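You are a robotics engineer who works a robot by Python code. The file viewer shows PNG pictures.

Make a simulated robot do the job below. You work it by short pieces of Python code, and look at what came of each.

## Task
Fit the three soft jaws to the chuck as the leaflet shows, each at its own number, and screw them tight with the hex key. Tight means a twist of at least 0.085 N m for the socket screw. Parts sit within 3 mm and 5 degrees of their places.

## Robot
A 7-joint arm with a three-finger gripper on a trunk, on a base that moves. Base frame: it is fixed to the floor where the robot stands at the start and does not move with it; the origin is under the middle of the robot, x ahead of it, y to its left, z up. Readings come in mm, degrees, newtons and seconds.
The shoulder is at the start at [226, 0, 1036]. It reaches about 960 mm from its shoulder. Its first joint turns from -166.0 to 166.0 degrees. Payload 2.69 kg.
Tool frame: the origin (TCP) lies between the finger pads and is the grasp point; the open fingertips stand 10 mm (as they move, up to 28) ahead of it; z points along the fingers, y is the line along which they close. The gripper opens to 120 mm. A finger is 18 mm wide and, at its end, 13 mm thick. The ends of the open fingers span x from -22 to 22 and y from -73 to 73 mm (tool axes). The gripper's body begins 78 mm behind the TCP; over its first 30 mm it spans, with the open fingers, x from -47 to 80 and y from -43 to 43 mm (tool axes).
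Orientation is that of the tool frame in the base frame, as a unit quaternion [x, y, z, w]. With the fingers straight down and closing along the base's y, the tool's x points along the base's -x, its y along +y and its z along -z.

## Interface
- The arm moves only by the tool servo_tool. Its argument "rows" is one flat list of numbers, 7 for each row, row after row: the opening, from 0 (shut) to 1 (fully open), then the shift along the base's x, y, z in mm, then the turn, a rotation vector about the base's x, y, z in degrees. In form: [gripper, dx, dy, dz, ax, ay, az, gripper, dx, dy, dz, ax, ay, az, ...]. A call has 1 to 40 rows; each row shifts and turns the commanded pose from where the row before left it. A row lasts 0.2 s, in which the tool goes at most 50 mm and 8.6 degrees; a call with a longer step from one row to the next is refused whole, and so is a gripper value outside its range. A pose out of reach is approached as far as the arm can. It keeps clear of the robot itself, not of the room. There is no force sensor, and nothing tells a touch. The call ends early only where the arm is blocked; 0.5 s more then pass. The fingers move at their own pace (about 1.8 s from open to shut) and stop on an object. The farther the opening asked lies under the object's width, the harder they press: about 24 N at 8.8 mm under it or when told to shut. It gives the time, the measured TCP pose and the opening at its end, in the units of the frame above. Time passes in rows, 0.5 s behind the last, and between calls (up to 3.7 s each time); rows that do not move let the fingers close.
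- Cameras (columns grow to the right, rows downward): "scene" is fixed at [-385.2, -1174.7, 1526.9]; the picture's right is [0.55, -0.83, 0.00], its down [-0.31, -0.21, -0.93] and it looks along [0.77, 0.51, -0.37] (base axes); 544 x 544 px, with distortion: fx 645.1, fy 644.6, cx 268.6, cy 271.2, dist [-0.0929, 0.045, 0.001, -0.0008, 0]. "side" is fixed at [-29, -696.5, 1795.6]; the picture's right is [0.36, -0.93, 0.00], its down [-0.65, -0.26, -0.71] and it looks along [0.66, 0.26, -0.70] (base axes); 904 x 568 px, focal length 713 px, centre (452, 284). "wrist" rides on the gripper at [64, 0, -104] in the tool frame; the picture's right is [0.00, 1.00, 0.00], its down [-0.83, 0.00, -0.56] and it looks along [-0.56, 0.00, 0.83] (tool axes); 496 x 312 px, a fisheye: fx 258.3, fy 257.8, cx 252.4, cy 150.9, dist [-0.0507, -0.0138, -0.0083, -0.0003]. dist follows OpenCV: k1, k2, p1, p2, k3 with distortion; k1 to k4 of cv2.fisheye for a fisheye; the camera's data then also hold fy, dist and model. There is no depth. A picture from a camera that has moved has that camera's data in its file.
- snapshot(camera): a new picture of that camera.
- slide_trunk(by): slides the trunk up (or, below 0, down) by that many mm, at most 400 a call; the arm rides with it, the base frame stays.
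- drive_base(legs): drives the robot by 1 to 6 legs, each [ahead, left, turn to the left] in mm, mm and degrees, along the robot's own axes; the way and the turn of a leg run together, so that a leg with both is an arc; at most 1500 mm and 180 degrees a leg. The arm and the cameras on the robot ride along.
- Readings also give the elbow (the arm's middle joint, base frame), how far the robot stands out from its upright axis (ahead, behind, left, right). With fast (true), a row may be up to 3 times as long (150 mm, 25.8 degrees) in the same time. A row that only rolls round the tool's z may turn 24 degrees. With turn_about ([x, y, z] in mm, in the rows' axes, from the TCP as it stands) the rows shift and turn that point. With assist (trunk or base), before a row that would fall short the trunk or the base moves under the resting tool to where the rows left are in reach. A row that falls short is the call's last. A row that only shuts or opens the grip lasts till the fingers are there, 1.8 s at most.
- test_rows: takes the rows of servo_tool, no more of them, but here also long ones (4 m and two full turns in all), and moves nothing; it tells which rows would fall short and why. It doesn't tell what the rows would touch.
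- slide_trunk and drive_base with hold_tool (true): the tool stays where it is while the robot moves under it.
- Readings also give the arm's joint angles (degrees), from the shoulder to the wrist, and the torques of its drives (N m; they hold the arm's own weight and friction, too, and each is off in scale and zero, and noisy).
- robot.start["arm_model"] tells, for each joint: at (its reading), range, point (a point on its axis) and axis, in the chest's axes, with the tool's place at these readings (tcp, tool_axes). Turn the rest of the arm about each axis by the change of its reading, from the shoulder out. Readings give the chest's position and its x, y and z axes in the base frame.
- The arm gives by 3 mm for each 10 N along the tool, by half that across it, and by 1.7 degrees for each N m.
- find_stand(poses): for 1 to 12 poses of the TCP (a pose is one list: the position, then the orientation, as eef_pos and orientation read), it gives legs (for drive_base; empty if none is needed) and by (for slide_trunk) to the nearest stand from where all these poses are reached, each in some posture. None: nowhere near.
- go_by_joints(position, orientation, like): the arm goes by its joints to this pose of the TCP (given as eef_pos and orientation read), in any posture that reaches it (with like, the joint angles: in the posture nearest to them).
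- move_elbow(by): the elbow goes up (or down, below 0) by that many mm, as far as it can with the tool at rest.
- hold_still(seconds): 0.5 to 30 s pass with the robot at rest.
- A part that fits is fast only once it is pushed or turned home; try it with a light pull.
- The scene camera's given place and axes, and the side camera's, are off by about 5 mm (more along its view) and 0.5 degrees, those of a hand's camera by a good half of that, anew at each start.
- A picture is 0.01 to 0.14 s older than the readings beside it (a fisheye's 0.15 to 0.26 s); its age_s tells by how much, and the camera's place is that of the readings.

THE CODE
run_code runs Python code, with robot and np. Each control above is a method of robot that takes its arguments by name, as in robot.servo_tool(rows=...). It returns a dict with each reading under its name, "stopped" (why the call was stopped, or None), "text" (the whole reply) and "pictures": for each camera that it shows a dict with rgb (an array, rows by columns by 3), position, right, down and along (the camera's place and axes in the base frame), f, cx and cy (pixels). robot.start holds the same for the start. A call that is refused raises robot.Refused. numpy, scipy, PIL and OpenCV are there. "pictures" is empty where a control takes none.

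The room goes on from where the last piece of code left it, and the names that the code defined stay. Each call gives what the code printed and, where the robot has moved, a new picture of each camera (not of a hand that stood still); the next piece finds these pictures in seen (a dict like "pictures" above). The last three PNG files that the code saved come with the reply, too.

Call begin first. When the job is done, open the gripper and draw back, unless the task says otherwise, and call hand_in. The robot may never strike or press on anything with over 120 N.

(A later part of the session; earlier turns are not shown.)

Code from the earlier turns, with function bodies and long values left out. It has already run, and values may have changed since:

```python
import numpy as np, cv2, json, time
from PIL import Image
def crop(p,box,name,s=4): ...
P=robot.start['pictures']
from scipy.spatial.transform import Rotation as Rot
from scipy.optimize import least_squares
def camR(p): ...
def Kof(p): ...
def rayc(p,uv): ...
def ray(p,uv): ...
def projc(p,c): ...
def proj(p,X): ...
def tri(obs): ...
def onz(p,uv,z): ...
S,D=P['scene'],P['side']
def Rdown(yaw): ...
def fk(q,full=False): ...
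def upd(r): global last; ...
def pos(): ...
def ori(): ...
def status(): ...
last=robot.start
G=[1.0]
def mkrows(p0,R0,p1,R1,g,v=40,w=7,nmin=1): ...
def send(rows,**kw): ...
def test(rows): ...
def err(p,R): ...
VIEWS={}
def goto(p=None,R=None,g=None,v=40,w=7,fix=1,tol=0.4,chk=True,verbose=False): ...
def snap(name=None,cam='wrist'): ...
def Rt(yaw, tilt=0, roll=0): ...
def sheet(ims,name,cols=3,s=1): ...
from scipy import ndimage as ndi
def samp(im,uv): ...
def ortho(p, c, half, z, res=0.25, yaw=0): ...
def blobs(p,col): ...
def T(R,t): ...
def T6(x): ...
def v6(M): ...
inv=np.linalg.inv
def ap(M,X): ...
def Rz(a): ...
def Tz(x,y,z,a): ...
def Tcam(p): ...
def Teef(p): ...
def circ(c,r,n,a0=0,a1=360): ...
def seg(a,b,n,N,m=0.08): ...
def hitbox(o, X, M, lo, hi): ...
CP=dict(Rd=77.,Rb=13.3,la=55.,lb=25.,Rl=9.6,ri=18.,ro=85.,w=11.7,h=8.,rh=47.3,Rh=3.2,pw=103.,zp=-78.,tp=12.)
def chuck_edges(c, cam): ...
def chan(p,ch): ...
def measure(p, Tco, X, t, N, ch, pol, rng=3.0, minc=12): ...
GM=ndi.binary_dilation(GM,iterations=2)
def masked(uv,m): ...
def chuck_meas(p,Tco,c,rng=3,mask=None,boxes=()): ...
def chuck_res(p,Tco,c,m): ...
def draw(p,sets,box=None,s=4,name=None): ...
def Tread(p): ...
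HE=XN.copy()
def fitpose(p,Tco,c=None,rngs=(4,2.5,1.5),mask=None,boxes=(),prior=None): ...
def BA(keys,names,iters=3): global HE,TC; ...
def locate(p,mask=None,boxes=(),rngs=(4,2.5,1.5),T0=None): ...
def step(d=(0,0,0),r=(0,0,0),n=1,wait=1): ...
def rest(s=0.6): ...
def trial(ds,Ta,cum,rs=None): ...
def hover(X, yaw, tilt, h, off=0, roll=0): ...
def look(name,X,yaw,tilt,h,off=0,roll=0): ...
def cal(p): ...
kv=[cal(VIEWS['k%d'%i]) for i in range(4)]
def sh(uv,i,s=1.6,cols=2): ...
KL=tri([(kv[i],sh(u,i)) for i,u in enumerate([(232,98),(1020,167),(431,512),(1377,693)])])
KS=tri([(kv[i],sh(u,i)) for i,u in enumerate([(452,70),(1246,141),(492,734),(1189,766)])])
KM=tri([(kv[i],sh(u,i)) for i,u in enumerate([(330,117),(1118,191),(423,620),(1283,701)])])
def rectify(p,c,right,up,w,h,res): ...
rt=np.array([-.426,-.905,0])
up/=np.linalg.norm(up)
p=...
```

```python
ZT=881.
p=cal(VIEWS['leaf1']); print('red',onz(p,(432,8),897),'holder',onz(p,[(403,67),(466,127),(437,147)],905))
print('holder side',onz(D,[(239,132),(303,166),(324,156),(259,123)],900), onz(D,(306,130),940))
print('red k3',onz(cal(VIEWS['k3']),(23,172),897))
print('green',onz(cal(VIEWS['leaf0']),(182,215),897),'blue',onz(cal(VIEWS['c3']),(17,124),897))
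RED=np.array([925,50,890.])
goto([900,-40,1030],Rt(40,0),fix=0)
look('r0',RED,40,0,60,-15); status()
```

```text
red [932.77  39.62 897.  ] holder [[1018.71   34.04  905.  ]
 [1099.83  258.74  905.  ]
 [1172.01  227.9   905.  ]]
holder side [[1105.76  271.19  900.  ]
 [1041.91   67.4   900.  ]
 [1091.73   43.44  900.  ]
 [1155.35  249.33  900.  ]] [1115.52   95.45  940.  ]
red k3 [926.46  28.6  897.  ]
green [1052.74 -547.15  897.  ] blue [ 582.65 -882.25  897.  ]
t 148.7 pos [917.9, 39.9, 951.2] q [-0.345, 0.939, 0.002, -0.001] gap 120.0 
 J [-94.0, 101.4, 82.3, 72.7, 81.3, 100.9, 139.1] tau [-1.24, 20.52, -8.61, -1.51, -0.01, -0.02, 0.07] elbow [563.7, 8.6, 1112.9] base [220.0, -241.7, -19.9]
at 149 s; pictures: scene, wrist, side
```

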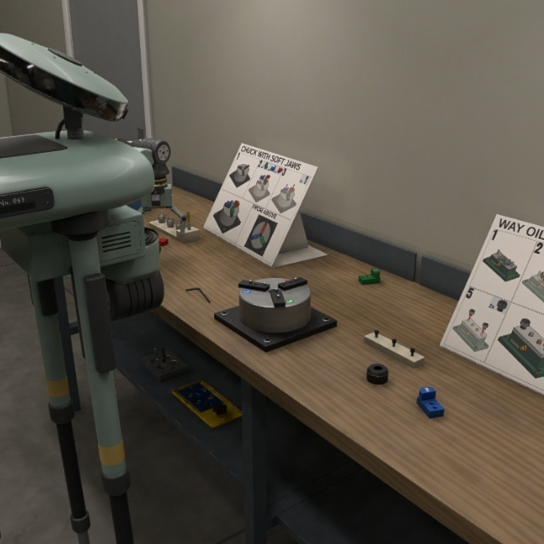

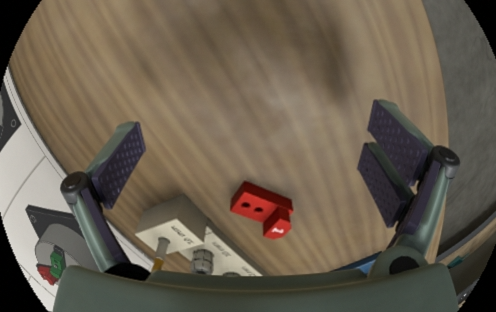

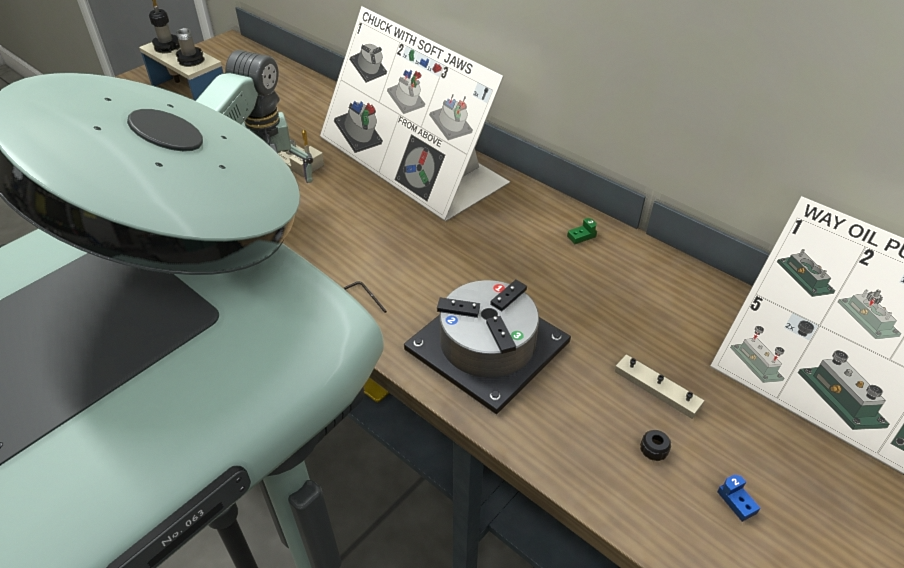

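```python
p=cal(VIEWS['r0']); print(onz(p,[(246,205),(258,209),(277,230)],900), onz(p,[(246,205),(258,209),(277,230)],880),p['position'],p['along'])
print(tri([(p,(277,230)),(cal(VIEWS['leaf1']),(452,16)),(cal(VIEWS['k3']),(19,192))]))
print(tri([(p,(277,230)),(cal(VIEWS['leaf1']),(452,16))]))
crop(p,(200,160,320,260),'a.png',8)
```

```text
[[991.8   95.51 900.  ]
 [988.97 106.67 900.  ]
 [999.94 140.51 900.  ]] [[1007.94  108.47  880.  ]
 [1004.75  121.07  880.  ]
 [1017.14  159.32  880.  ]] [ 867.59   -4.19 1053.91] [ 0.42  0.36 -0.83]
(array([932.69,  70.43, 925.3 ]), [[-2.4, -64.0], [10.2, 17.3], [-9.1, 4.9]])
(array([919.55,  37.97, 968.63]), [[-29.4, -60.2], [21.8, 25.1]])
at 149 s; pictures: a.png
```

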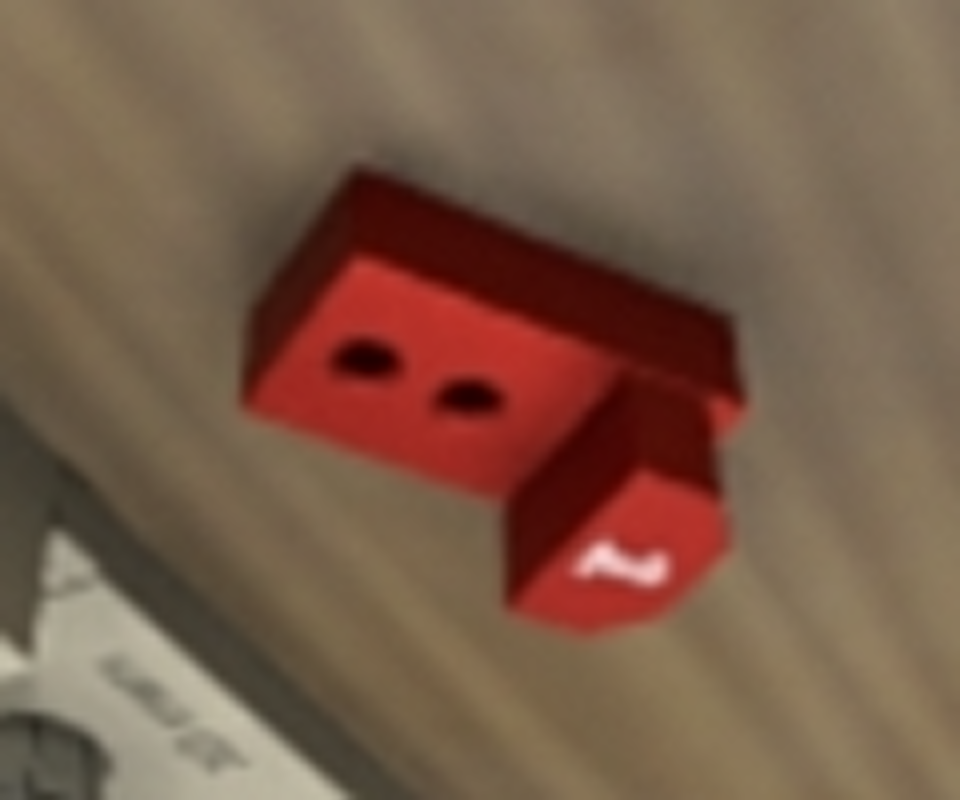

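```python
print('holder now',onz(p,[(137,230),(172,217),(203,243)],905),onz(p,[(184,196),(141,212)],881))
def cr(im,box,s):
    im=im['rgb'] if isinstance(im,dict) else im
    x0,y0,x1,y1=box; return cv2.resize(np.ascontiguousarray(im[y0:y1,x0:x1]),None,fx=s,fy=s,interpolation=cv2.INTER_CUBIC)
sheet([cr(P['scene'],(120,170,220,280),7),cr(seen['scene'],(120,170,220,280),7),cr(P['side'],(240,110,340,220),7),cr(seen['side'],(240,110,340,220),7)],'a.png',2)
print(proj(P['scene'],[[990,110,900],[930,45,900]]),proj(P['side'],[[990,110,900],[930,45,900]]))
for k in ['k0','k1','k3','leaf0','leaf1','r0']:
    print(k,proj(cal(VIEWS[k]),[[990,110,900],[930,45,900]]).ravel())
```

```text
holder now [[1094.54   34.72  905.  ]
 [1045.76   52.73  905.  ]
 [1059.7    95.82  905.  ]] [[1037.45   55.83  881.  ]
 [1094.29   31.86  881.  ]]
[[166.   234.09]
 [168.84 243.52]] [[273.11 175.  ]
 [285.07 198.02]]
k0 [500.91 174.13 489.93 156.29]
k1 [515.48 204.43 505.46 187.19]
k3 [ -2.52 170.68  19.43 177.67]
leaf0 [498.55  86.34 484.64  60.7 ]
leaf1 [450.98  62.56 437.41   9.47]
r0 [260.08 211.25 246.85 121.11]
at 149 s; pictures: a.png
```

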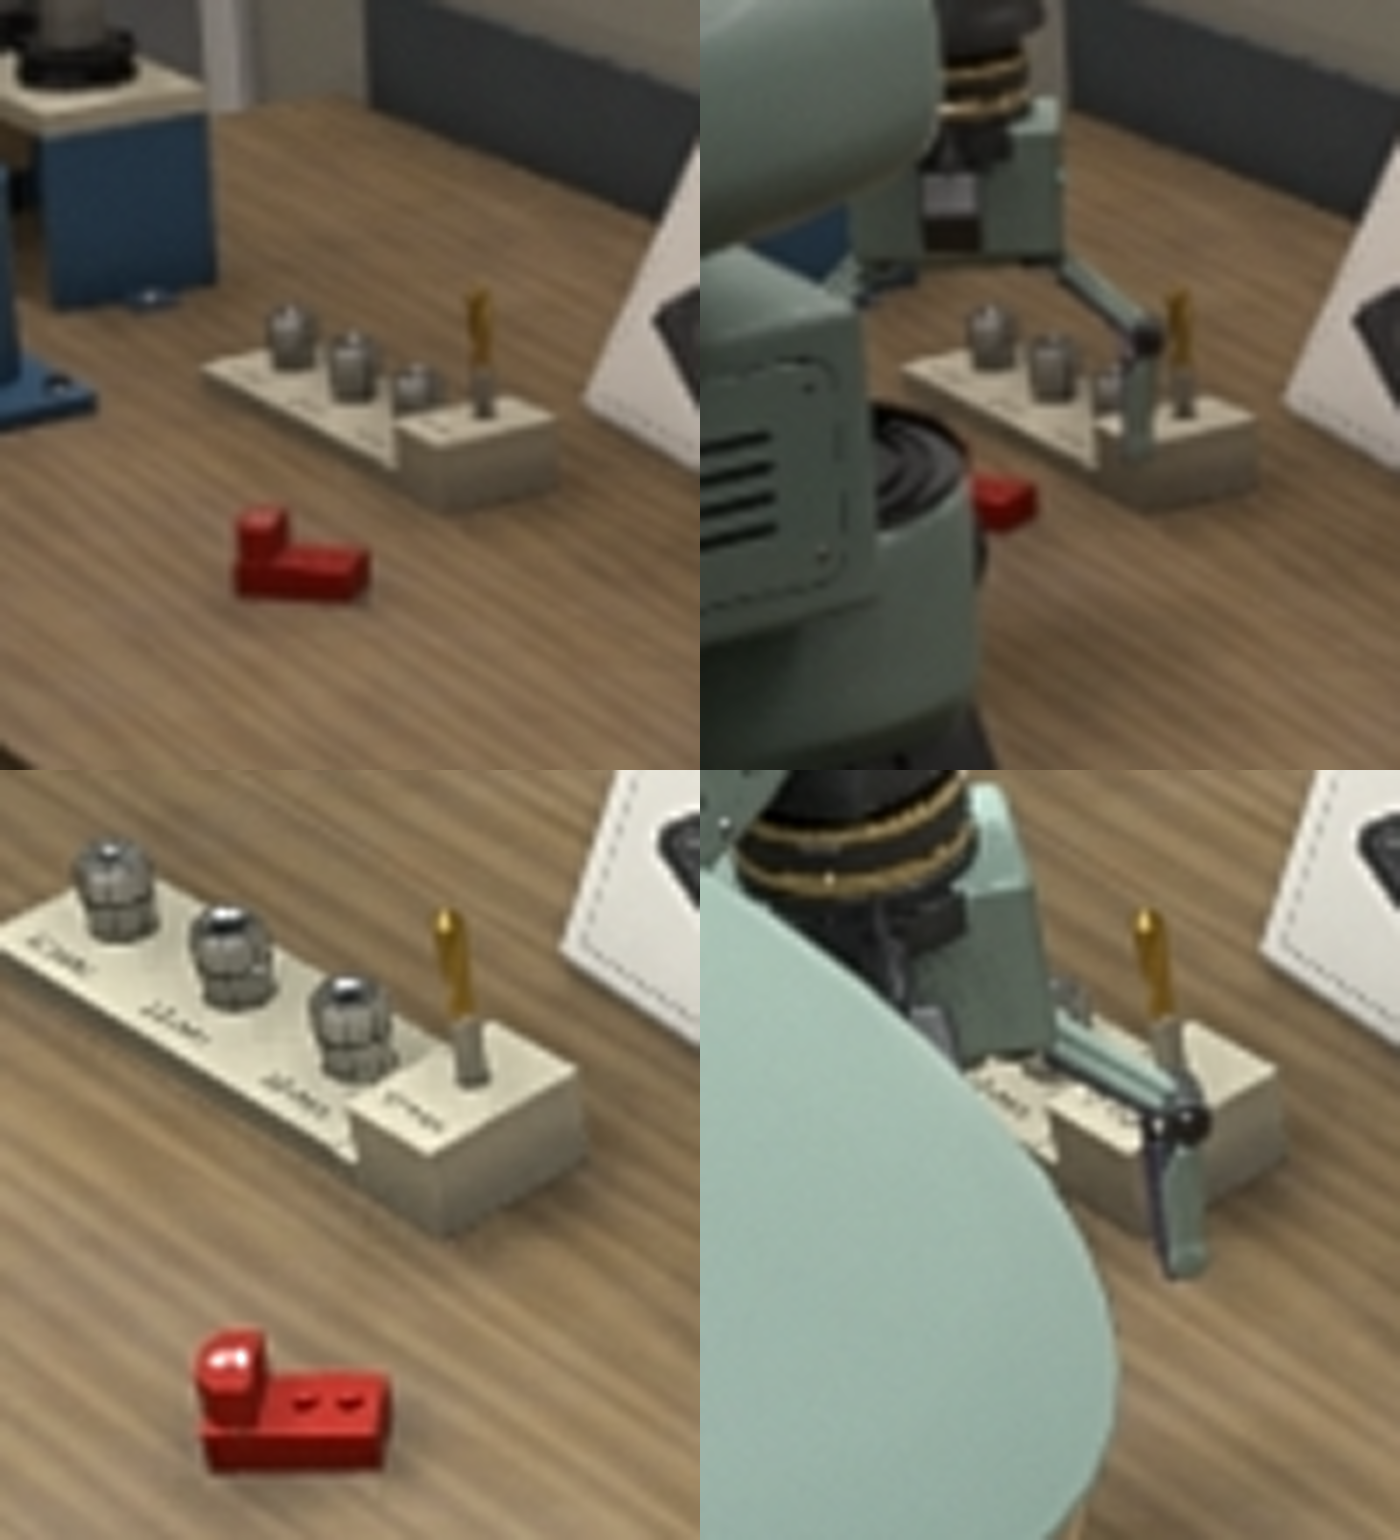

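```python
RED=np.array([988,110,895.])
goto([930,60,1000],fix=0)
for i,(yaw,tilt,h,off) in enumerate([(60,20,75,-10),(104,0,80,-25),(104,25,70,0),(150,10,80,-10),(200,10,90,-10),(284,0,85,-25)]):
    try: look('r%d'%(i+1),RED,yaw,tilt,h,off); print(i+1,last['joint angles'])
    except RuntimeError: print('skip',i+1)
ks=[k for k in VIEWS if k[0]=='r']
def around(p,X,half=45,s=5):
    u=proj(cal(p),X)[0]; return draw(p,[],(int(u[0]-half),int(u[1]-half),int(u[0]-half)+2*half,int(u[1]-half)+2*half),s)
sheet([around(VIEWS[k],RED) for k in ks],'a.png',4); print(ks)
```

```text
NOT MOVED: would fall short: row 3, 4 (row 3: joint 6 at its end (1 is at the shoulder); short by 18.0 mm and 7.0 degrees; no clear posture reaches the last pose from here; it does with the base 141.0 mm ahead and 141.0 to the left; with assist the robot looks for a place from which the rows are in reach)
skip 1
2 [-71.0, 104.3, 88.7, 29.0, 83.9, 103.2, 97.1]
NOT MOVED: would fall short: row 2, 3, 4 (row 2: the arm is stretched; short by 7.0 mm and 6.0 degrees; no clear posture reaches the last pose from here; it does with the base 71.0 mm ahead and 71.0 to the left; it does with the tool turned by [7.0, -26.0, 13.0] degrees about the base axes; with assist the robot looks for a place from which the rows are in reach)
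skip 3
4 [-76.5, 102.8, 84.9, 31.8, 79.5, 97.6, 52.2]
5 [-79.8, 105.2, 88.0, 40.7, 81.9, 93.0, -2.4]
NOT MOVED: would fall short: row 11 (row 11: the arm is stretched; short by 2.0 mm and 7.0 degrees; no clear posture reaches the last pose from here; it does with the base 71.0 mm ahead and 71.0 to the left; it does with the tool turned by [26.0, -15.0, 0.0] degrees about the base axes; with assist the robot looks for a place from which the rows are in reach)
skip 6
['r0', 'r2', 'r4', 'r5']
at 158 s; pictures: scene, wrist, side, a.png
```

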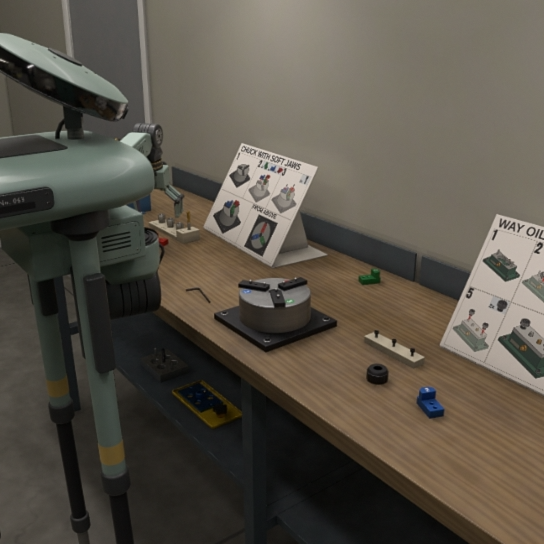

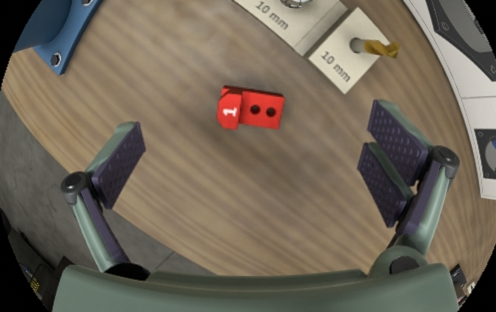

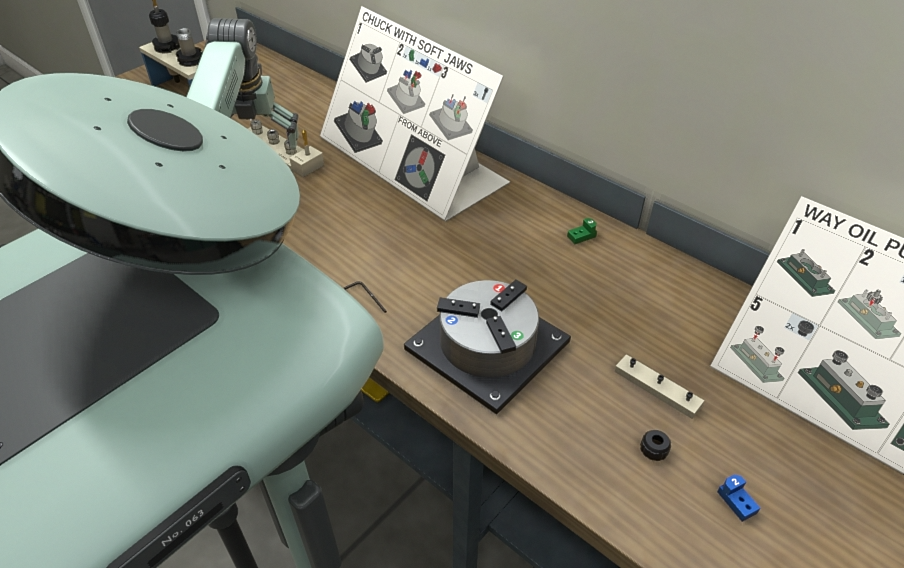

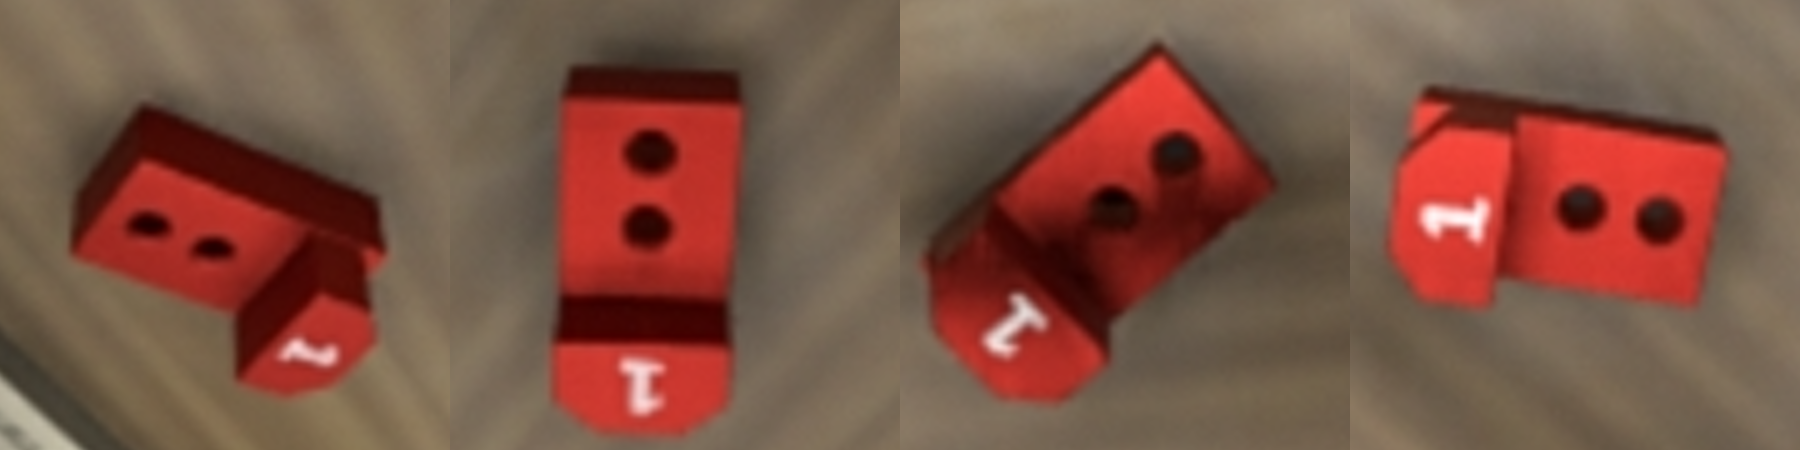

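```python
def unaround(k,X,uv,i,half=45,s=5,cols=4):
    u=proj(cal(VIEWS[k]),X)[0]
    return (int(u[0]-half)+(uv[0]-(i%cols)*2*half*s+.5)/s-.5,int(u[1]-half)+(uv[1]-(i//cols)*2*half*s+.5)/s-.5)
def tri4(l): return tri([(cal(VIEWS[ks[i]]),unaround(ks[i],RED,u,i)) for i,u in enumerate(l) if u])
Hs=tri4([(213,248),(646,227),(1112,209),(1581,208)]); Ho=tri4([(148,224),(650,152),(1176,154),(1660,221)]); print(Hs,Ho)
d=Ho[0]-Hs[0]; a=np.degrees(np.arctan2(d[1],d[0])); print(a,np.linalg.norm(d))
TJ=Tz(Hs[0][0],Hs[0][1],ZT,a)
for n,l in dict(outL=[(72,254),(562,99),(1160,52),(1727,152)],outR=[(143,160),(743,103),(1276,183),(1698,306)],botR=[(145,103),(739,71),None,None],stepL=[(237,380),(553,344),(990,237),(1511,135)],stepR=[(320,293),(731,345),(1110,360),(1491,309)],nose=[(289,397),(596,433),(932,325),(1400,158)],inL=[None,None,(925,265),(1411,108)]).items():
    X,r=tri4(l); print(n,ap(inv(TJ),X),r)
# pins, from the chuck views
def camview(p,Tco):
    M=inv(Tco); q=dict(p); q['position']=M[:3,3]; q['right'],q['down'],q['along']=M[:3,0],M[:3,1],M[:3,2]; return q
sheet([np.rot90(ortho(camview(VIEWS[k],VIEWS[k]['Tco']@Tz(0,0,0,120*j)),(45,0),25,CP['h'],0.125,0),-1)[100:300] for k,j in [('c0',0),('c2',0),('c6',2),('c9',0),('c0',1),('c7',0),('c8',2),('c11',0)]],'a.png',2,2)
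```

```text
(array([992.64, 110.72, 895.18]), [[0.4, -0.0], [0.8, 0.5], [0.0, 0.1], [1.0, -1.0]]) (array([995.19,  97.85, 895.23]), [[0.5, -0.1], [0.7, 0.5], [0.1, 0.3], [1.1, -1.0]])
-78.76451184329589 13.128930708937384
outL [21.64 13.55 14.57] [[0.2, -0.0], [0.9, 0.5], [0.1, 0.5], [1.1, -1.2]]
outR [ 21.84 -13.58  14.52] [[-0.0, -0.3], [0.4, 0.9], [0.2, 0.4], [0.8, -0.8]]
botR [ 22.11 -13.35  -0.32] [[-0.5, -0.3], [-0.0, 0.6]]
stepL [-12.44  13.12  31.06] [[0.6, -0.1], [1.4, 0.8], [-1.2, -1.2], [1.5, -0.0]]
stepR [-12.07 -13.77  30.5 ] [[0.1, -0.2], [0.8, 1.2], [0.2, -0.2], [0.8, -1.0]]
nose [-25.68   8.65  34.38] [[5.4, 0.7], [-1.8, -0.2], [0.9, -1.2], [4.5, -0.4]]
inL [-30.5   11.19   8.21] [[0.5, 1.0], [0.4, -1.0]]
at 158 s; pictures: a.png
```

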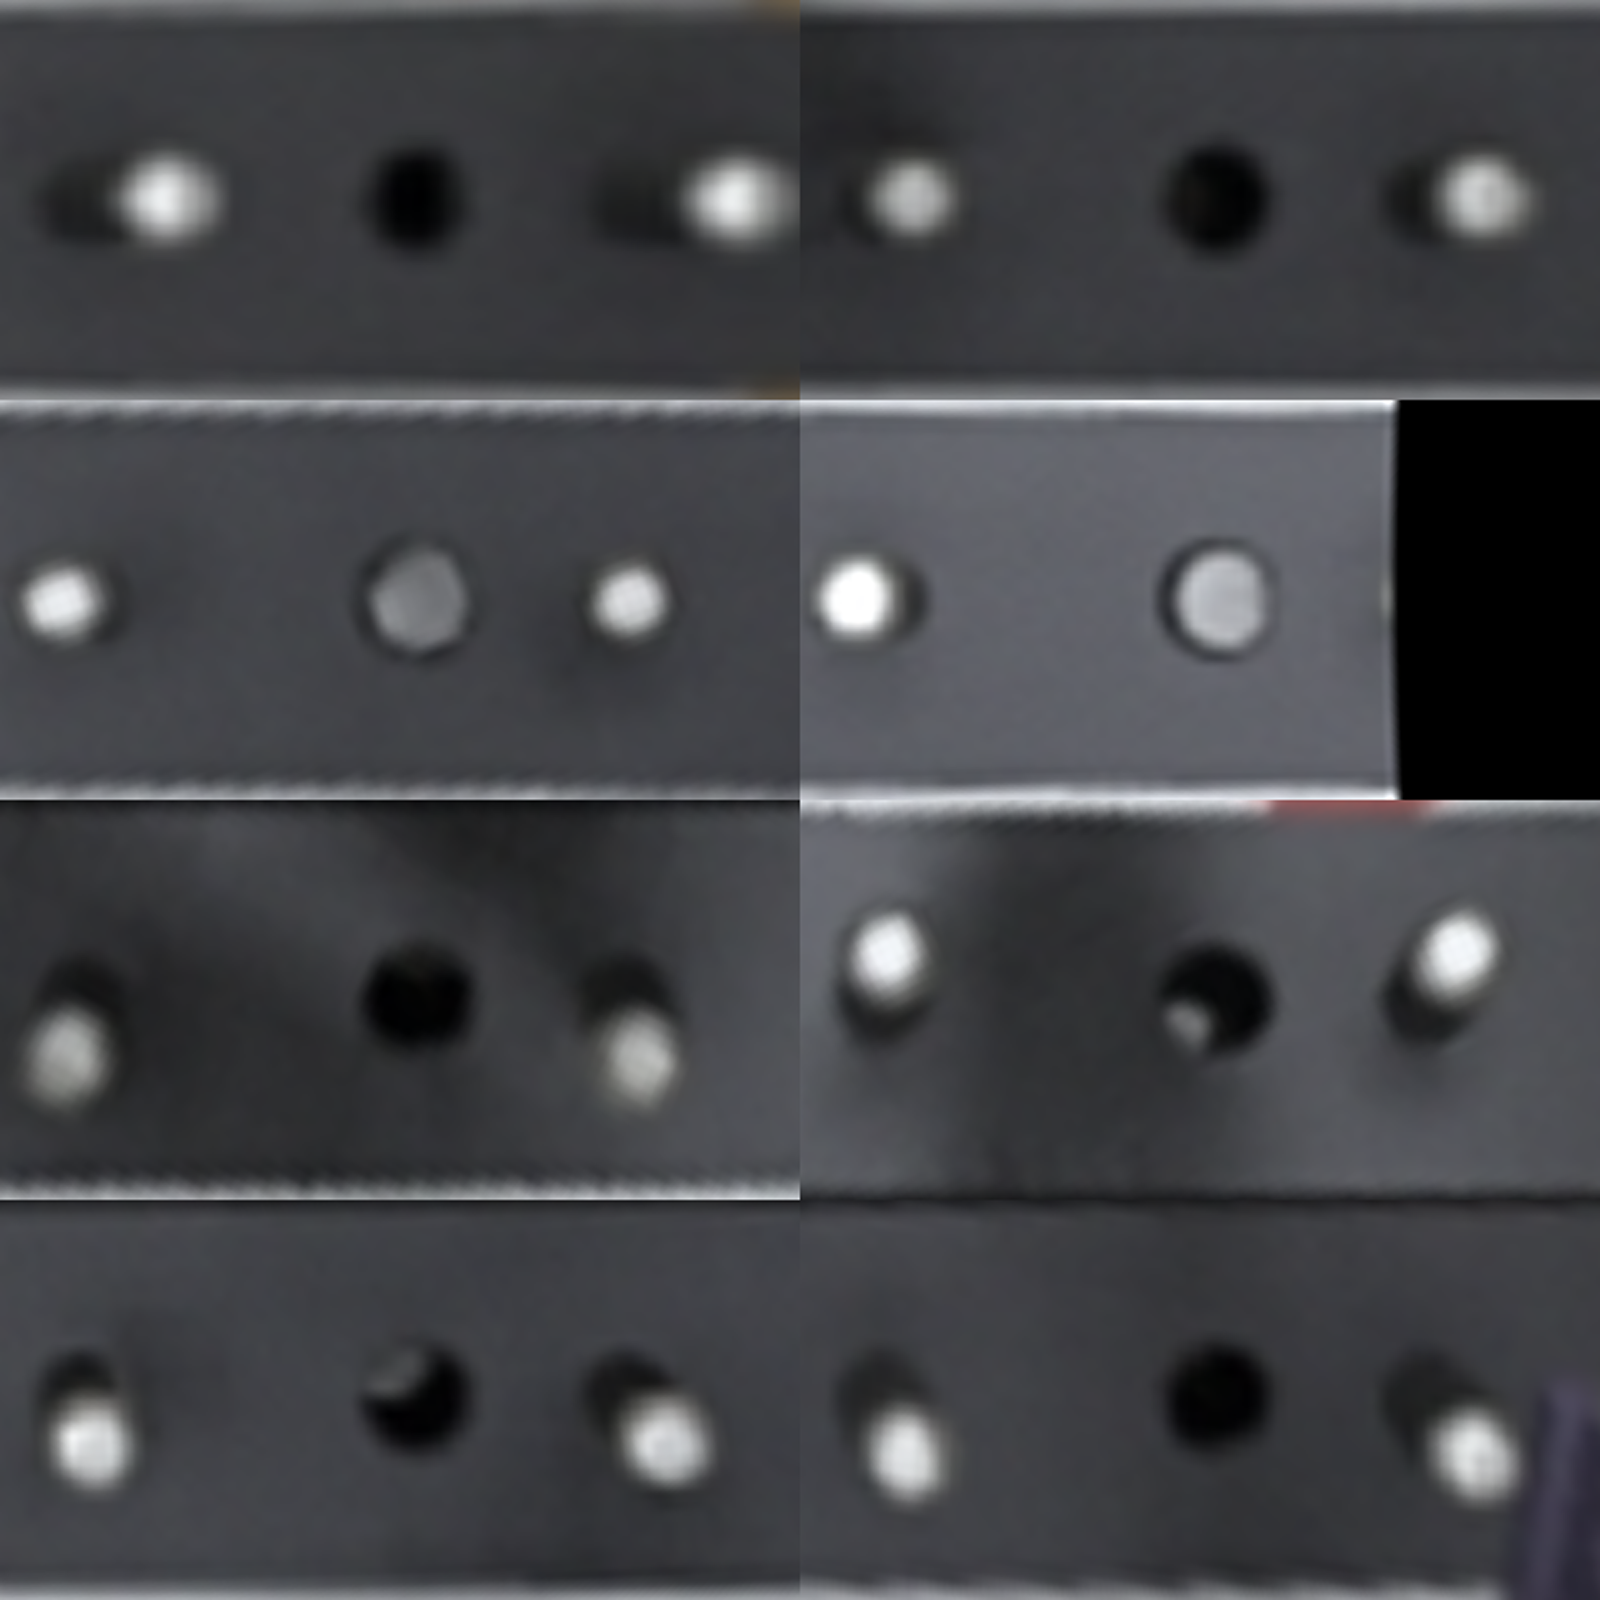

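```python
JP=dict(xo=21.7,xi=-29.,w=13.5,h1=14.5,xs=-12.3,h2=31.,cx=-22.,cy=7.,xp=13.,R1=3.6,R2=3.6)
def jaw_polys(c):
    w=c['w']
    return [([(c['xo'],-w),(c['xo'],w),(c['xi'],w),(c['xi'],-w)],0,c['h1']),([(c['xs'],-w),(c['xs'],w),(c['cx'],w),(c['xi'],c['cy']),(c['xi'],-c['cy']),(c['cx'],-w)],c['h1'],c['h2'])]
def hitprism(o,X,poly,z0,z1,eps=0.05):
    d=X-o; a=np.zeros(len(X)); b=np.ones(len(X)); Pl=[(np.array([0,0,1.]),z1),(np.array([0,0,-1.]),-z0)]
    for i in range(len(poly)):
        p0=np.array(poly[i]);p1=np.array(poly[(i+1)%len(poly)]); e=p1-p0; n=np.array([e[1],-e[0],0])/np.linalg.norm(e); Pl.append((n,n[:2]@p0))
    for n,k in Pl:
        num=k-eps-n@o; den=d@n; den=np.where(abs(den)<1e-9,1e-9,den); t=num/den
        a=np.where(den<0,np.maximum(a,t),a); b=np.where(den>0,np.minimum(b,t),b)
    return a<b
def jaw_edges(c):
    (A,a0,a1),(B,b0,b1)=jaw_polys(c); E=[]
    def add(p,q,n): E.append(seg(p,q,n,[0,0,0],0.12)[:2])
    for i,n in enumerate([8,16,8,16]): add((*A[i],0),(*A[(i+1)%4],0),n); add((*A[i],0),(*A[i],a1),4)
    w=c['w']; add((*A[0],a1),(*A[1],a1),8)
    for s in(1,-1):
        add((c['xo'],s*w,a1),(c['xs'],s*w,a1),12); add((c['cx'],s*w,a1),(c['xi'],s*w,a1),2); add((c['xi'],s*w,a1),(c['xi'],s*c['cy'],a1),2)
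    for i,n in enumerate([8,3,3,4,3,3]): add((*B[i],b1),(*B[(i+1)%6],b1),n); add((*B[i],b0),(*B[i],b1),4)
    add((*B[0],b0),(*B[1],b0),8)
    E.append(circ([0,0,a1],c['R1'],12)[:2]); E.append(circ([c['xp'],0,a1],c['R2'],12)[:2])
    return np.vstack([e[0] for e in E]),np.vstack([e[1] for e in E])
def measure_rgb(p,Tco,X,t,rng,minc=10):
    uv=projc(p,ap(Tco,X)); tt=projc(p,ap(Tco,X+.2*t))-uv; tt/=np.linalg.norm(tt,axis=1)[:,None]+1e-12
    n=np.c_[-tt[:,1],tt[:,0]]; s=np.arange(-rng-1,rng+1.01,.25); im=p['rgb'].astype(float)
    pr=np.mean([samp(im,uv[:,None]+s[None,:,None]*n[:,None]+k*tt[:,None]) for k in(-.7,0,.7)],0)
    g=np.linalg.norm(ndi.gaussian_filter1d(pr,2.0,axis=1,order=1,mode='nearest')*4,axis=2)
    i=np.argmax((g*np.exp(-(s/(rng*1.2))**2/2))[:,4:-4],1)+4; k=np.arange(len(i))
    for _ in range(4): i=np.clip(i+(g[k,i+1]>g[k,i])-(g[k,i-1]>g[k,i])*1,2,len(s)-3)
    a,b,c=g[k,i-1],g[k,i],g[k,i+1]; off=np.clip(.5*(a-c)/np.minimum(a-2*b+c,-1e-9),-1,1); d=s[i]+.25*off
    H,W=im.shape[:2]
    ok=(b>minc)&(b>=a)&(b>=c)&(abs(d)<=rng)&(uv[:,0]>4)&(uv[:,0]<W-5)&(uv[:,1]>3)&(uv[:,1]<H-4)
    return uv+d[:,None]*n,n,ok
def jaw_meas(p,Tco,c,rng,mask=None,sel=None):
    X,t=jaw_edges(c); cam=inv(Tco)[:3,3]; vis=np.ones(len(X),bool)
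    for poly,z0,z1 in jaw_polys(c): vis&=~hitprism(cam,X,poly,z0,z1)
    uv,n,ok=measure_rgb(p,Tco,X,t,rng); ok&=vis
    # drop edges that run too close to another one in the picture
    u=projc(p,ap(Tco,X)); Dm=np.linalg.norm(u[:,None]-u[None],axis=2); D3=np.linalg.norm(X[:,None]-X[None],axis=2)
    ok&=~((Dm<2.6)&(D3>5)&vis[None]).any(1)
    if mask is not None: ok&=~masked(uv,mask)
    if sel is not None: ok&=sel(X)
    return uv,n,ok,vis
def jaw_res(p,Tco,c,m):
    X,_=jaw_edges(c); uv,n,ok,_=m; return ((projc(p,ap(Tco,X[ok]))-uv[ok])*n[ok]).sum(1)
def jaw_fit(vs,TJ,names=(),rngs=(4,2.5,1.5),sig=(.5,.08),mask=None):
    ds=np.zeros((len(vs),6)); n=len(names)
    for rng in rngs:
        Tc=lambda i,tj,d: inv(Tread(vs[i])@T6(d)@HE)@tj
        ms=[jaw_meas(v,Tc(i,TJ,ds[i]),JP,rng,GM if mask is None else mask) for i,v in enumerate(vs)]
        def un(x):
            c=dict(JP); c.update(zip(names,x[:n])); return c,TJ@Tz(*x[n:n+4]),x[n+4:].reshape(-1,6)
        def f(x):
            c,tj,d=un(x); return np.concatenate([jaw_res(v,Tc(i,tj,d[i]),c,ms[i]) for i,v in enumerate(vs)]+[(d/np.repeat(sig,3)*.35).ravel()])
        s=least_squares(f,np.r_[[JP[a] for a in names],0,0,0,0,ds.ravel()],loss='soft_l1',f_scale=.35,max_nfev=25)
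        c,TJ,ds=un(s.x); JP.update(c)
    for i,v in enumerate(vs): v['Tjo']=Tc(i,TJ,ds[i]); v['m']=ms[i]
    print('res',round(np.median(abs(s.fun))*1.48,3),'pose',v6(TJ),[int(m[2].sum()) for m in ms])
    return TJ
def jaw_draw(v,Tco,m=None,half=45,s=5):
    X,_=jaw_edges(JP); m=m or jaw_meas(v,Tco,JP,1.5); u=projc(v,ap(Tco,X)); c=(u.max(0)+u.min(0))/2; x0,y0=int(c[0]-half),int(c[1]-half)
    return draw(v,[(u[m[3]],(255,255,0)),(m[0][m[2]],(0,255,255))],(x0,y0,x0+2*half,y0+2*half),s)
vs=[VIEWS[k] for k in ks]
TJ=jaw_fit(vs,TJ,list(JP),(3,2,1.5,1.5)); print({a:round(float(b),2) for a,b in JP.items()})
sheet([jaw_draw(v,v['Tjo'],v['m'],42,8) for v in vs],'a.png',2)
```

```text
res 0.211 pose [992.73 110.46 880.39   0.     0.   -78.76] [125, 112, 74, 86]
{'xo': 21.61, 'xi': -28.86, 'w': 13.8, 'h1': 15.05, 'xs': -12.5, 'h2': 31.06, 'cx': -22.83, 'cy': 7.18, 'xp': 12.92, 'R1': 3.79, 'R2': 3.83}
at 158 s; pictures: a.png
```

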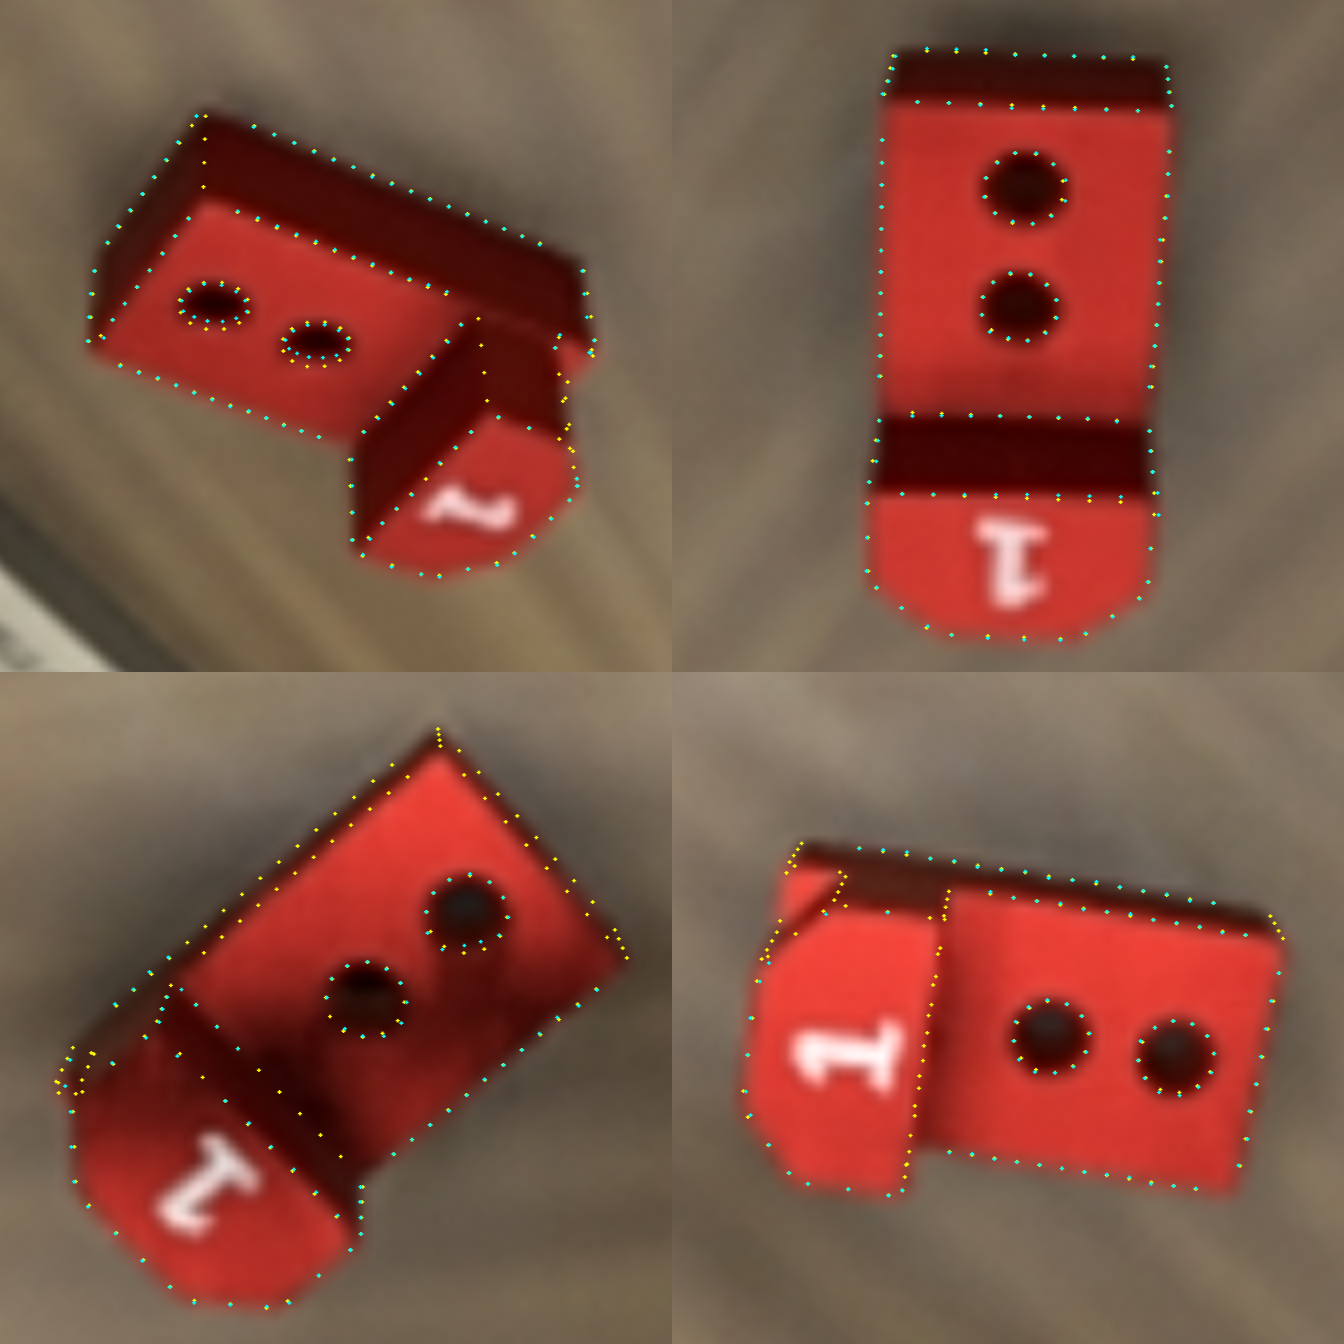

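```python
ZT=880.5; TJr=TJ.copy()
goto([900,30,1030],Rt(101,0),fix=0)
r=upd(robot.drive_base(legs=[[0,200,0]],hold_tool=True)); status()
def grip(g,wait=0):
    G[0]=g; r=send([[g,0,0,0,0,0,0]]+[[g,0,0,0,0,0,0]]*wait); return r['finger_gap']
FV={}
for g in [0.6,0.4,0.22,0.08,0.0]:
    grip(g); rest(.8); FV[g]=snap(); FV[g]['sc']=snap(cam='scene'); print(g,last['finger_gap'])
grip(1.0); rest(.8); FV[1.0]=snap()
sheet([cr(FV[g],(100,20,420,290),2) for g in FV],'a.png',3)
```

```text
t 165.7 pos [898.6, 31.8, 1030.9] q [0.772, -0.636, -0.001, 0.002] gap 120.0 
 J [-100.6, 110.9, 69.9, 106.1, 63.7, 102.2, 46.8] tau [-1.34, 13.49, -8.12, -4.08, -0.1, -0.01, 0.12] elbow [587.7, 193.2, 1176.3] base [288.8, -57.2, -20.2]
0.6 72.2
0.4 48.6
0.22 26.4
0.08 8.8
0.0 0.0
at 177 s; pictures: scene, wrist, side, a.png
```

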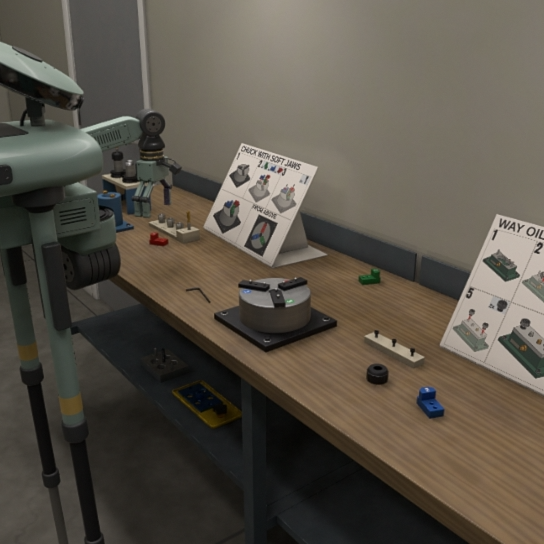

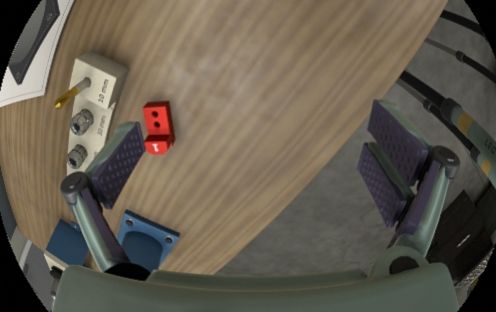

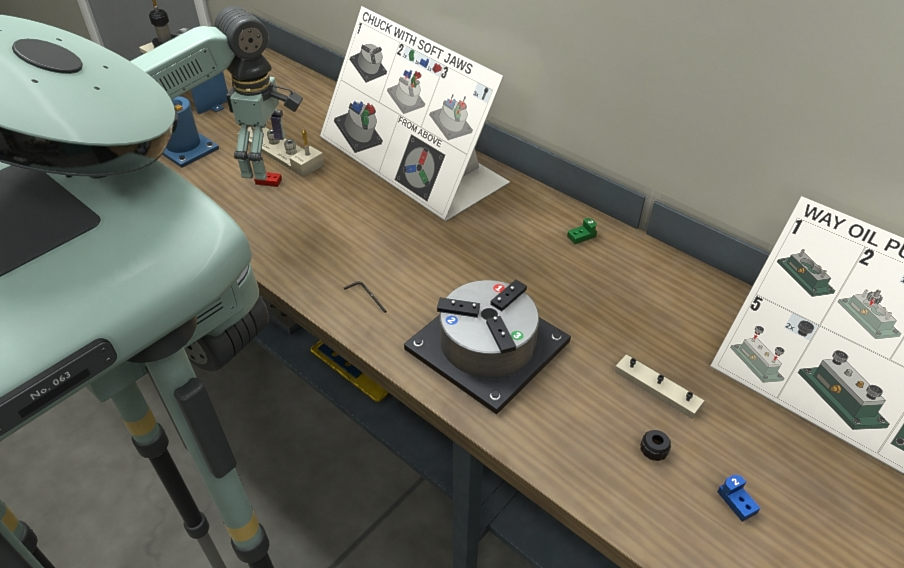

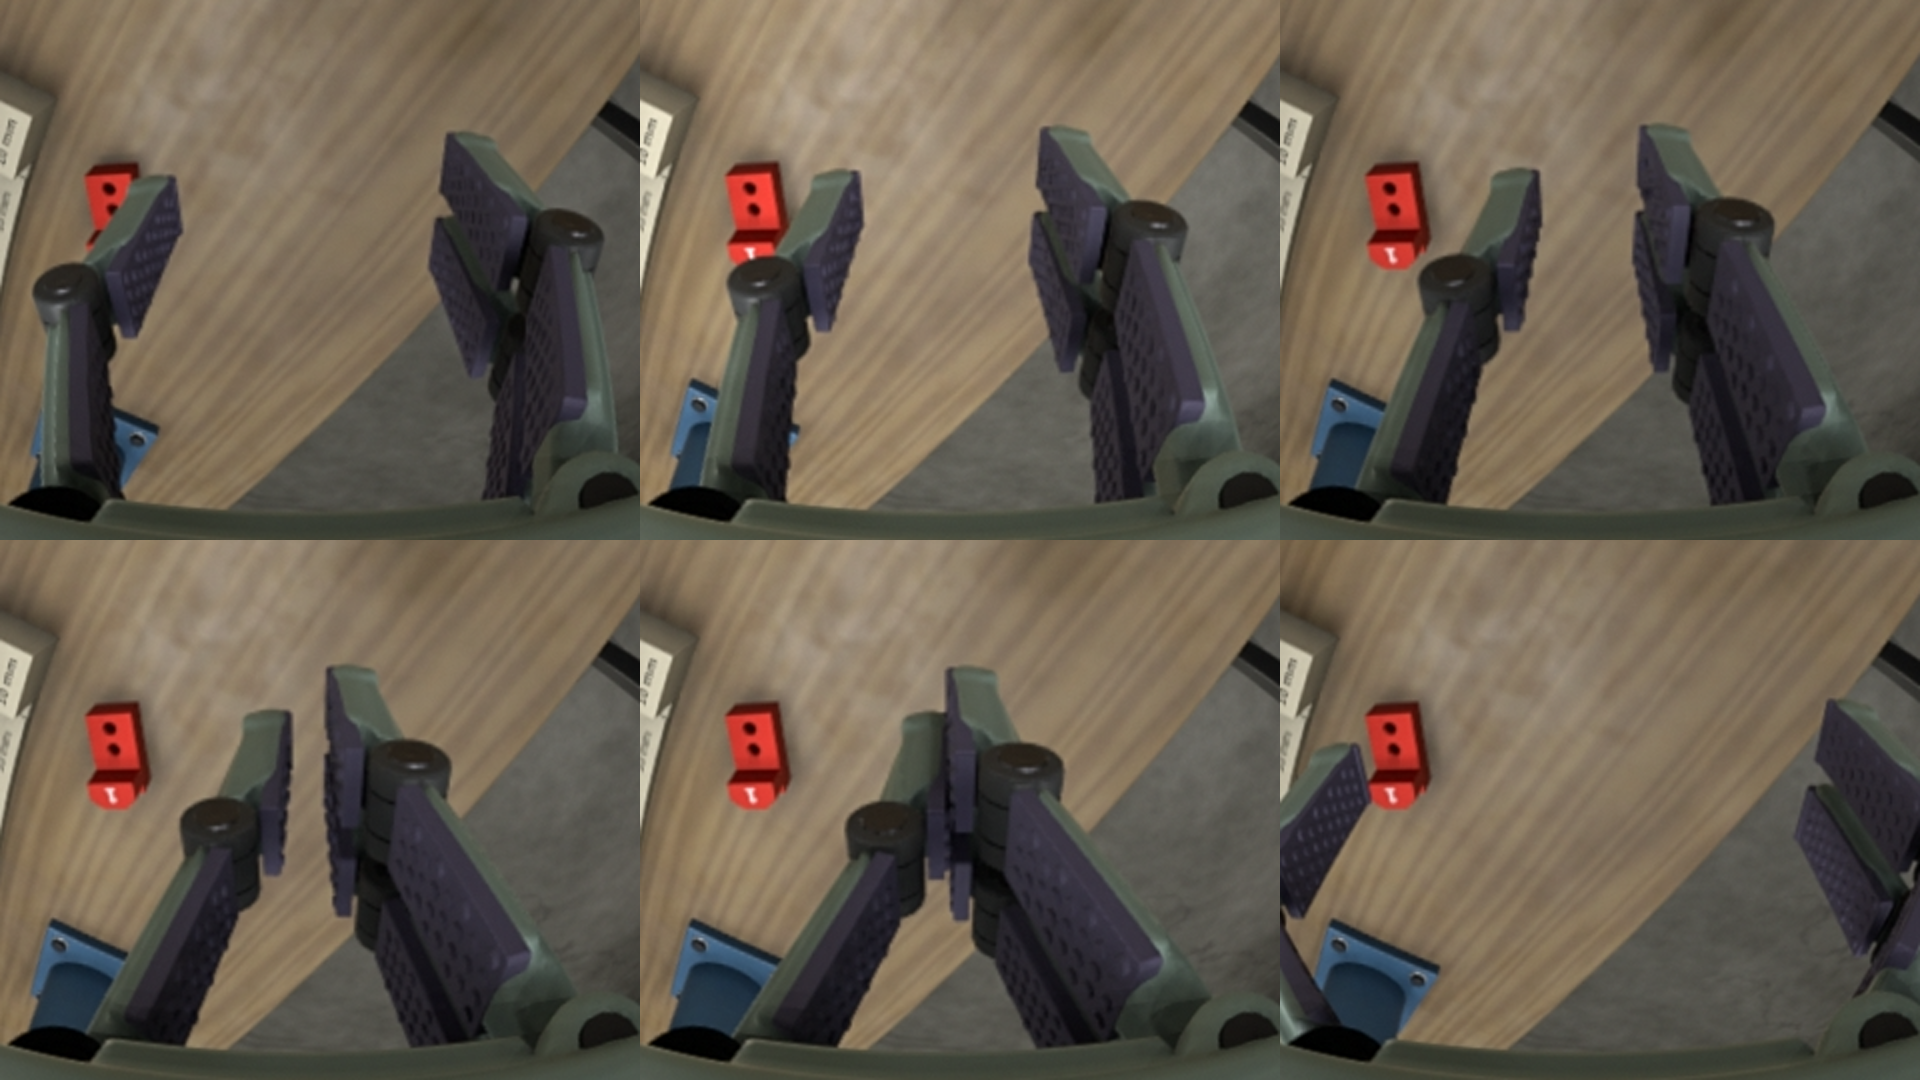

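```python
def toolview(p): return camview(p,inv(HE))
def onplane(p,uv,ax,val):
    d=ray(p,uv); t=(val-p['position'][ax])/d[:,ax]; return (p['position']+d*t[:,None]).squeeze()
pts={0.6:[(176,177),(181,228),(447,133),(441,192),(436,219),(429,267)],0.4:[(859,171),(863,221),(1041,128),(1036,186),(1035,213),(1029,260)],0.22:[(1539,170),(1541,219),(1640,126),(1637,184),(1636,212),(1633,258)],0.08:[(290,712),(292,760),(328,667),(326,724),None,None],0.0:[None,None,(948,669),None,None,None],1.0:[(1359,745),(1371,801),(1829,701),(1816,762),(1807,788),(1795,837)]}
for i,(g,l) in enumerate(pts.items()):
    tv=toolview(FV[g]); print('g',g,FV[g]['gap'])
    for u,x,sy in zip(l,[9,-9,22,4,-4,-22],[-1,-1,1,1,1,1]):
        if u:
            uv=((u[0]-640*(i%3)+.5)/2-.5+100,(u[1]-540*(i//3)+.5)/2-.5+20)
            print('   x-plane',onplane(tv,uv,0,x),'  y-plane',onplane(tv,uv,1,sy*FV[g]['gap']/2) if g>.3 else '')
```

```text
g 0.6 72.2
   x-plane [  9.   -36.31  23.24]   y-plane [  9.35 -36.1   22.47]
   x-plane [ -9.   -37.6   26.16]   y-plane [ -5.92 -36.1   20.84]
   x-plane [22.   36.97 23.96]   y-plane [23.01 36.1  21.04]
   x-plane [ 4.   37.48 24.37]   y-plane [ 6.23 36.1  19.79]
   x-plane [-4.   36.69 22.95]   y-plane [-2.89 36.1  20.95]
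   x-plane [-22.    37.37  24.79]   y-plane [-19.08  36.1   20.55]
g 0.4 48.6
   x-plane [  9.   -24.68  26.56]   y-plane [  9.93 -24.3   24.45]
   x-plane [ -9.   -25.39  30.12]   y-plane [ -5.63 -24.3   24.14]
   x-plane [22.   24.69 26.29]   y-plane [22.66 24.3  24.34]
   x-plane [ 4.   24.9  27.54]   y-plane [ 5.44 24.3  24.51]
   x-plane [-4.   25.08 26.14]   y-plane [-1.9  24.3  22.27]
   x-plane [-22.    25.25  28.64]   y-plane [-18.81  24.3   23.86]
g 0.22 26.4
   x-plane [  9.   -13.54  26.8 ]   y-plane 
   x-plane [ -9.   -14.01  31.2 ]   y-plane 
   x-plane [22.   13.68 26.9 ]   y-plane 
   x-plane [ 4.   13.81 28.42]   y-plane 
   x-plane [-4.   13.75 26.47]   y-plane 
   x-plane [-22.    14.05  29.73]   y-plane 
g 0.08 8.8
   x-plane [ 9.   -4.96 25.29]   y-plane 
   x-plane [-9.   -4.72 30.54]   y-plane 
   x-plane [22.    5.12 25.61]   y-plane 
   x-plane [ 4.    5.03 28.22]   y-plane 
g 0.0 0.0
   x-plane [22.   -0.13 23.88]   y-plane 
g 1.0 120.2
   x-plane [  9.   -60.07   8.1 ]   y-plane [  8.97 -60.1    8.15]
   x-plane [ -9.   -60.75   8.55]   y-plane [ -8.18 -60.1    7.33]
   x-plane [22.   61.01  8.28]   y-plane [22.65 60.1   6.64]
   x-plane [ 4.   61.17  8.29]   y-plane [ 5.07 60.1   6.37]
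   x-plane [-4.   60.1   7.79]   y-plane [-3.99 60.1   7.78]
   x-plane [-22.    61.28   9.05]   y-plane [-20.32  60.1    6.91]
at 177 s; pictures: none, as the robot has not moved
```

```python
def tipz(gap): return 28-59+np.sqrt(59**2-(gap/2-17.5)**2)
def fmask(p,dil=2):
    tv=toolview(p); g=p['gap']/2; tz=tipz(p['gap']); m=np.zeros((312,496),np.uint8)
    for sy,xs in [(-1,(-9.5,9.5)),(1,(3.5,22.5)),(1,(-22.5,-3.5))]:
        parts=[[(g,tz),(g+13,tz),(g,tz-41),(g+15,tz-41)],[(g+14+10.5*np.cos(a),tz-46+10.5*np.sin(a)) for a in np.arange(0,6.28,.5)],[(g+4,tz-46),(g+23,tz-46),(21,-76),(43,-76)]]
        for k,pl in enumerate(parts):
            e=1.5 if k==1 else 0
            X=[(x,sy*y,z) for x in (xs[0]-e,xs[1]+e) for y,z in pl]
            cv2.fillConvexPoly(m,cv2.convexHull(np.round(proj(tv,X)).astype(np.int32)),1)
    m[262:]=1
    return ndi.binary_dilation(m,iterations=dil) if dil else m>0
sheet([np.where(fmask(FV[g])[...,None],FV[g]['rgb']//2+np.array([100,0,0],np.uint8),FV[g]['rgb']) for g in (0.4,0.08,1.0)],'b.png',3)
def grasp_pose(TJ,x=-6,z=31.5):
    return TJ@T(Rot.from_quat([1,0,0,0]),[x,0,z])   # tool x = the jaw's outward way
def gotoT(M,**k): return goto(M[:3,3],Rot.from_matrix(M[:3,:3]),**k)
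def jaw_see(TJ,rngs=(8,5,3,1.5)):
    rest(); p=snap(); TJ=jaw_fit([p],TJ,(),rngs,(.01,.05),fmask(p)); return TJ,p
grip(0.42)
gotoT(grasp_pose(TJr,-6,80),fix=0)
TJr,p=jaw_see(TJr); status()
sheet([jaw_draw(p,p['Tjo'],p['m'],60,6)],'a.png',1)
```

```text
res 0.247 pose [992.99 110.59 880.11   0.     0.   -78.73] [104]
t 180.4 pos [990.9, 117.6, 958.0] q [0.772, -0.636, -0.001, 0.0] gap 50.8 
 J [-92.1, 104.4, 81.8, 86.9, 76.0, 98.8, 61.9] tau [-1.22, 18.06, -8.89, -2.21, -0.05, -0.04, 0.09] elbow [642.2, 188.0, 1128.9] base [288.8, -57.3, -20.2]
at 180 s; pictures: scene, wrist, side, b.png, a.png
```

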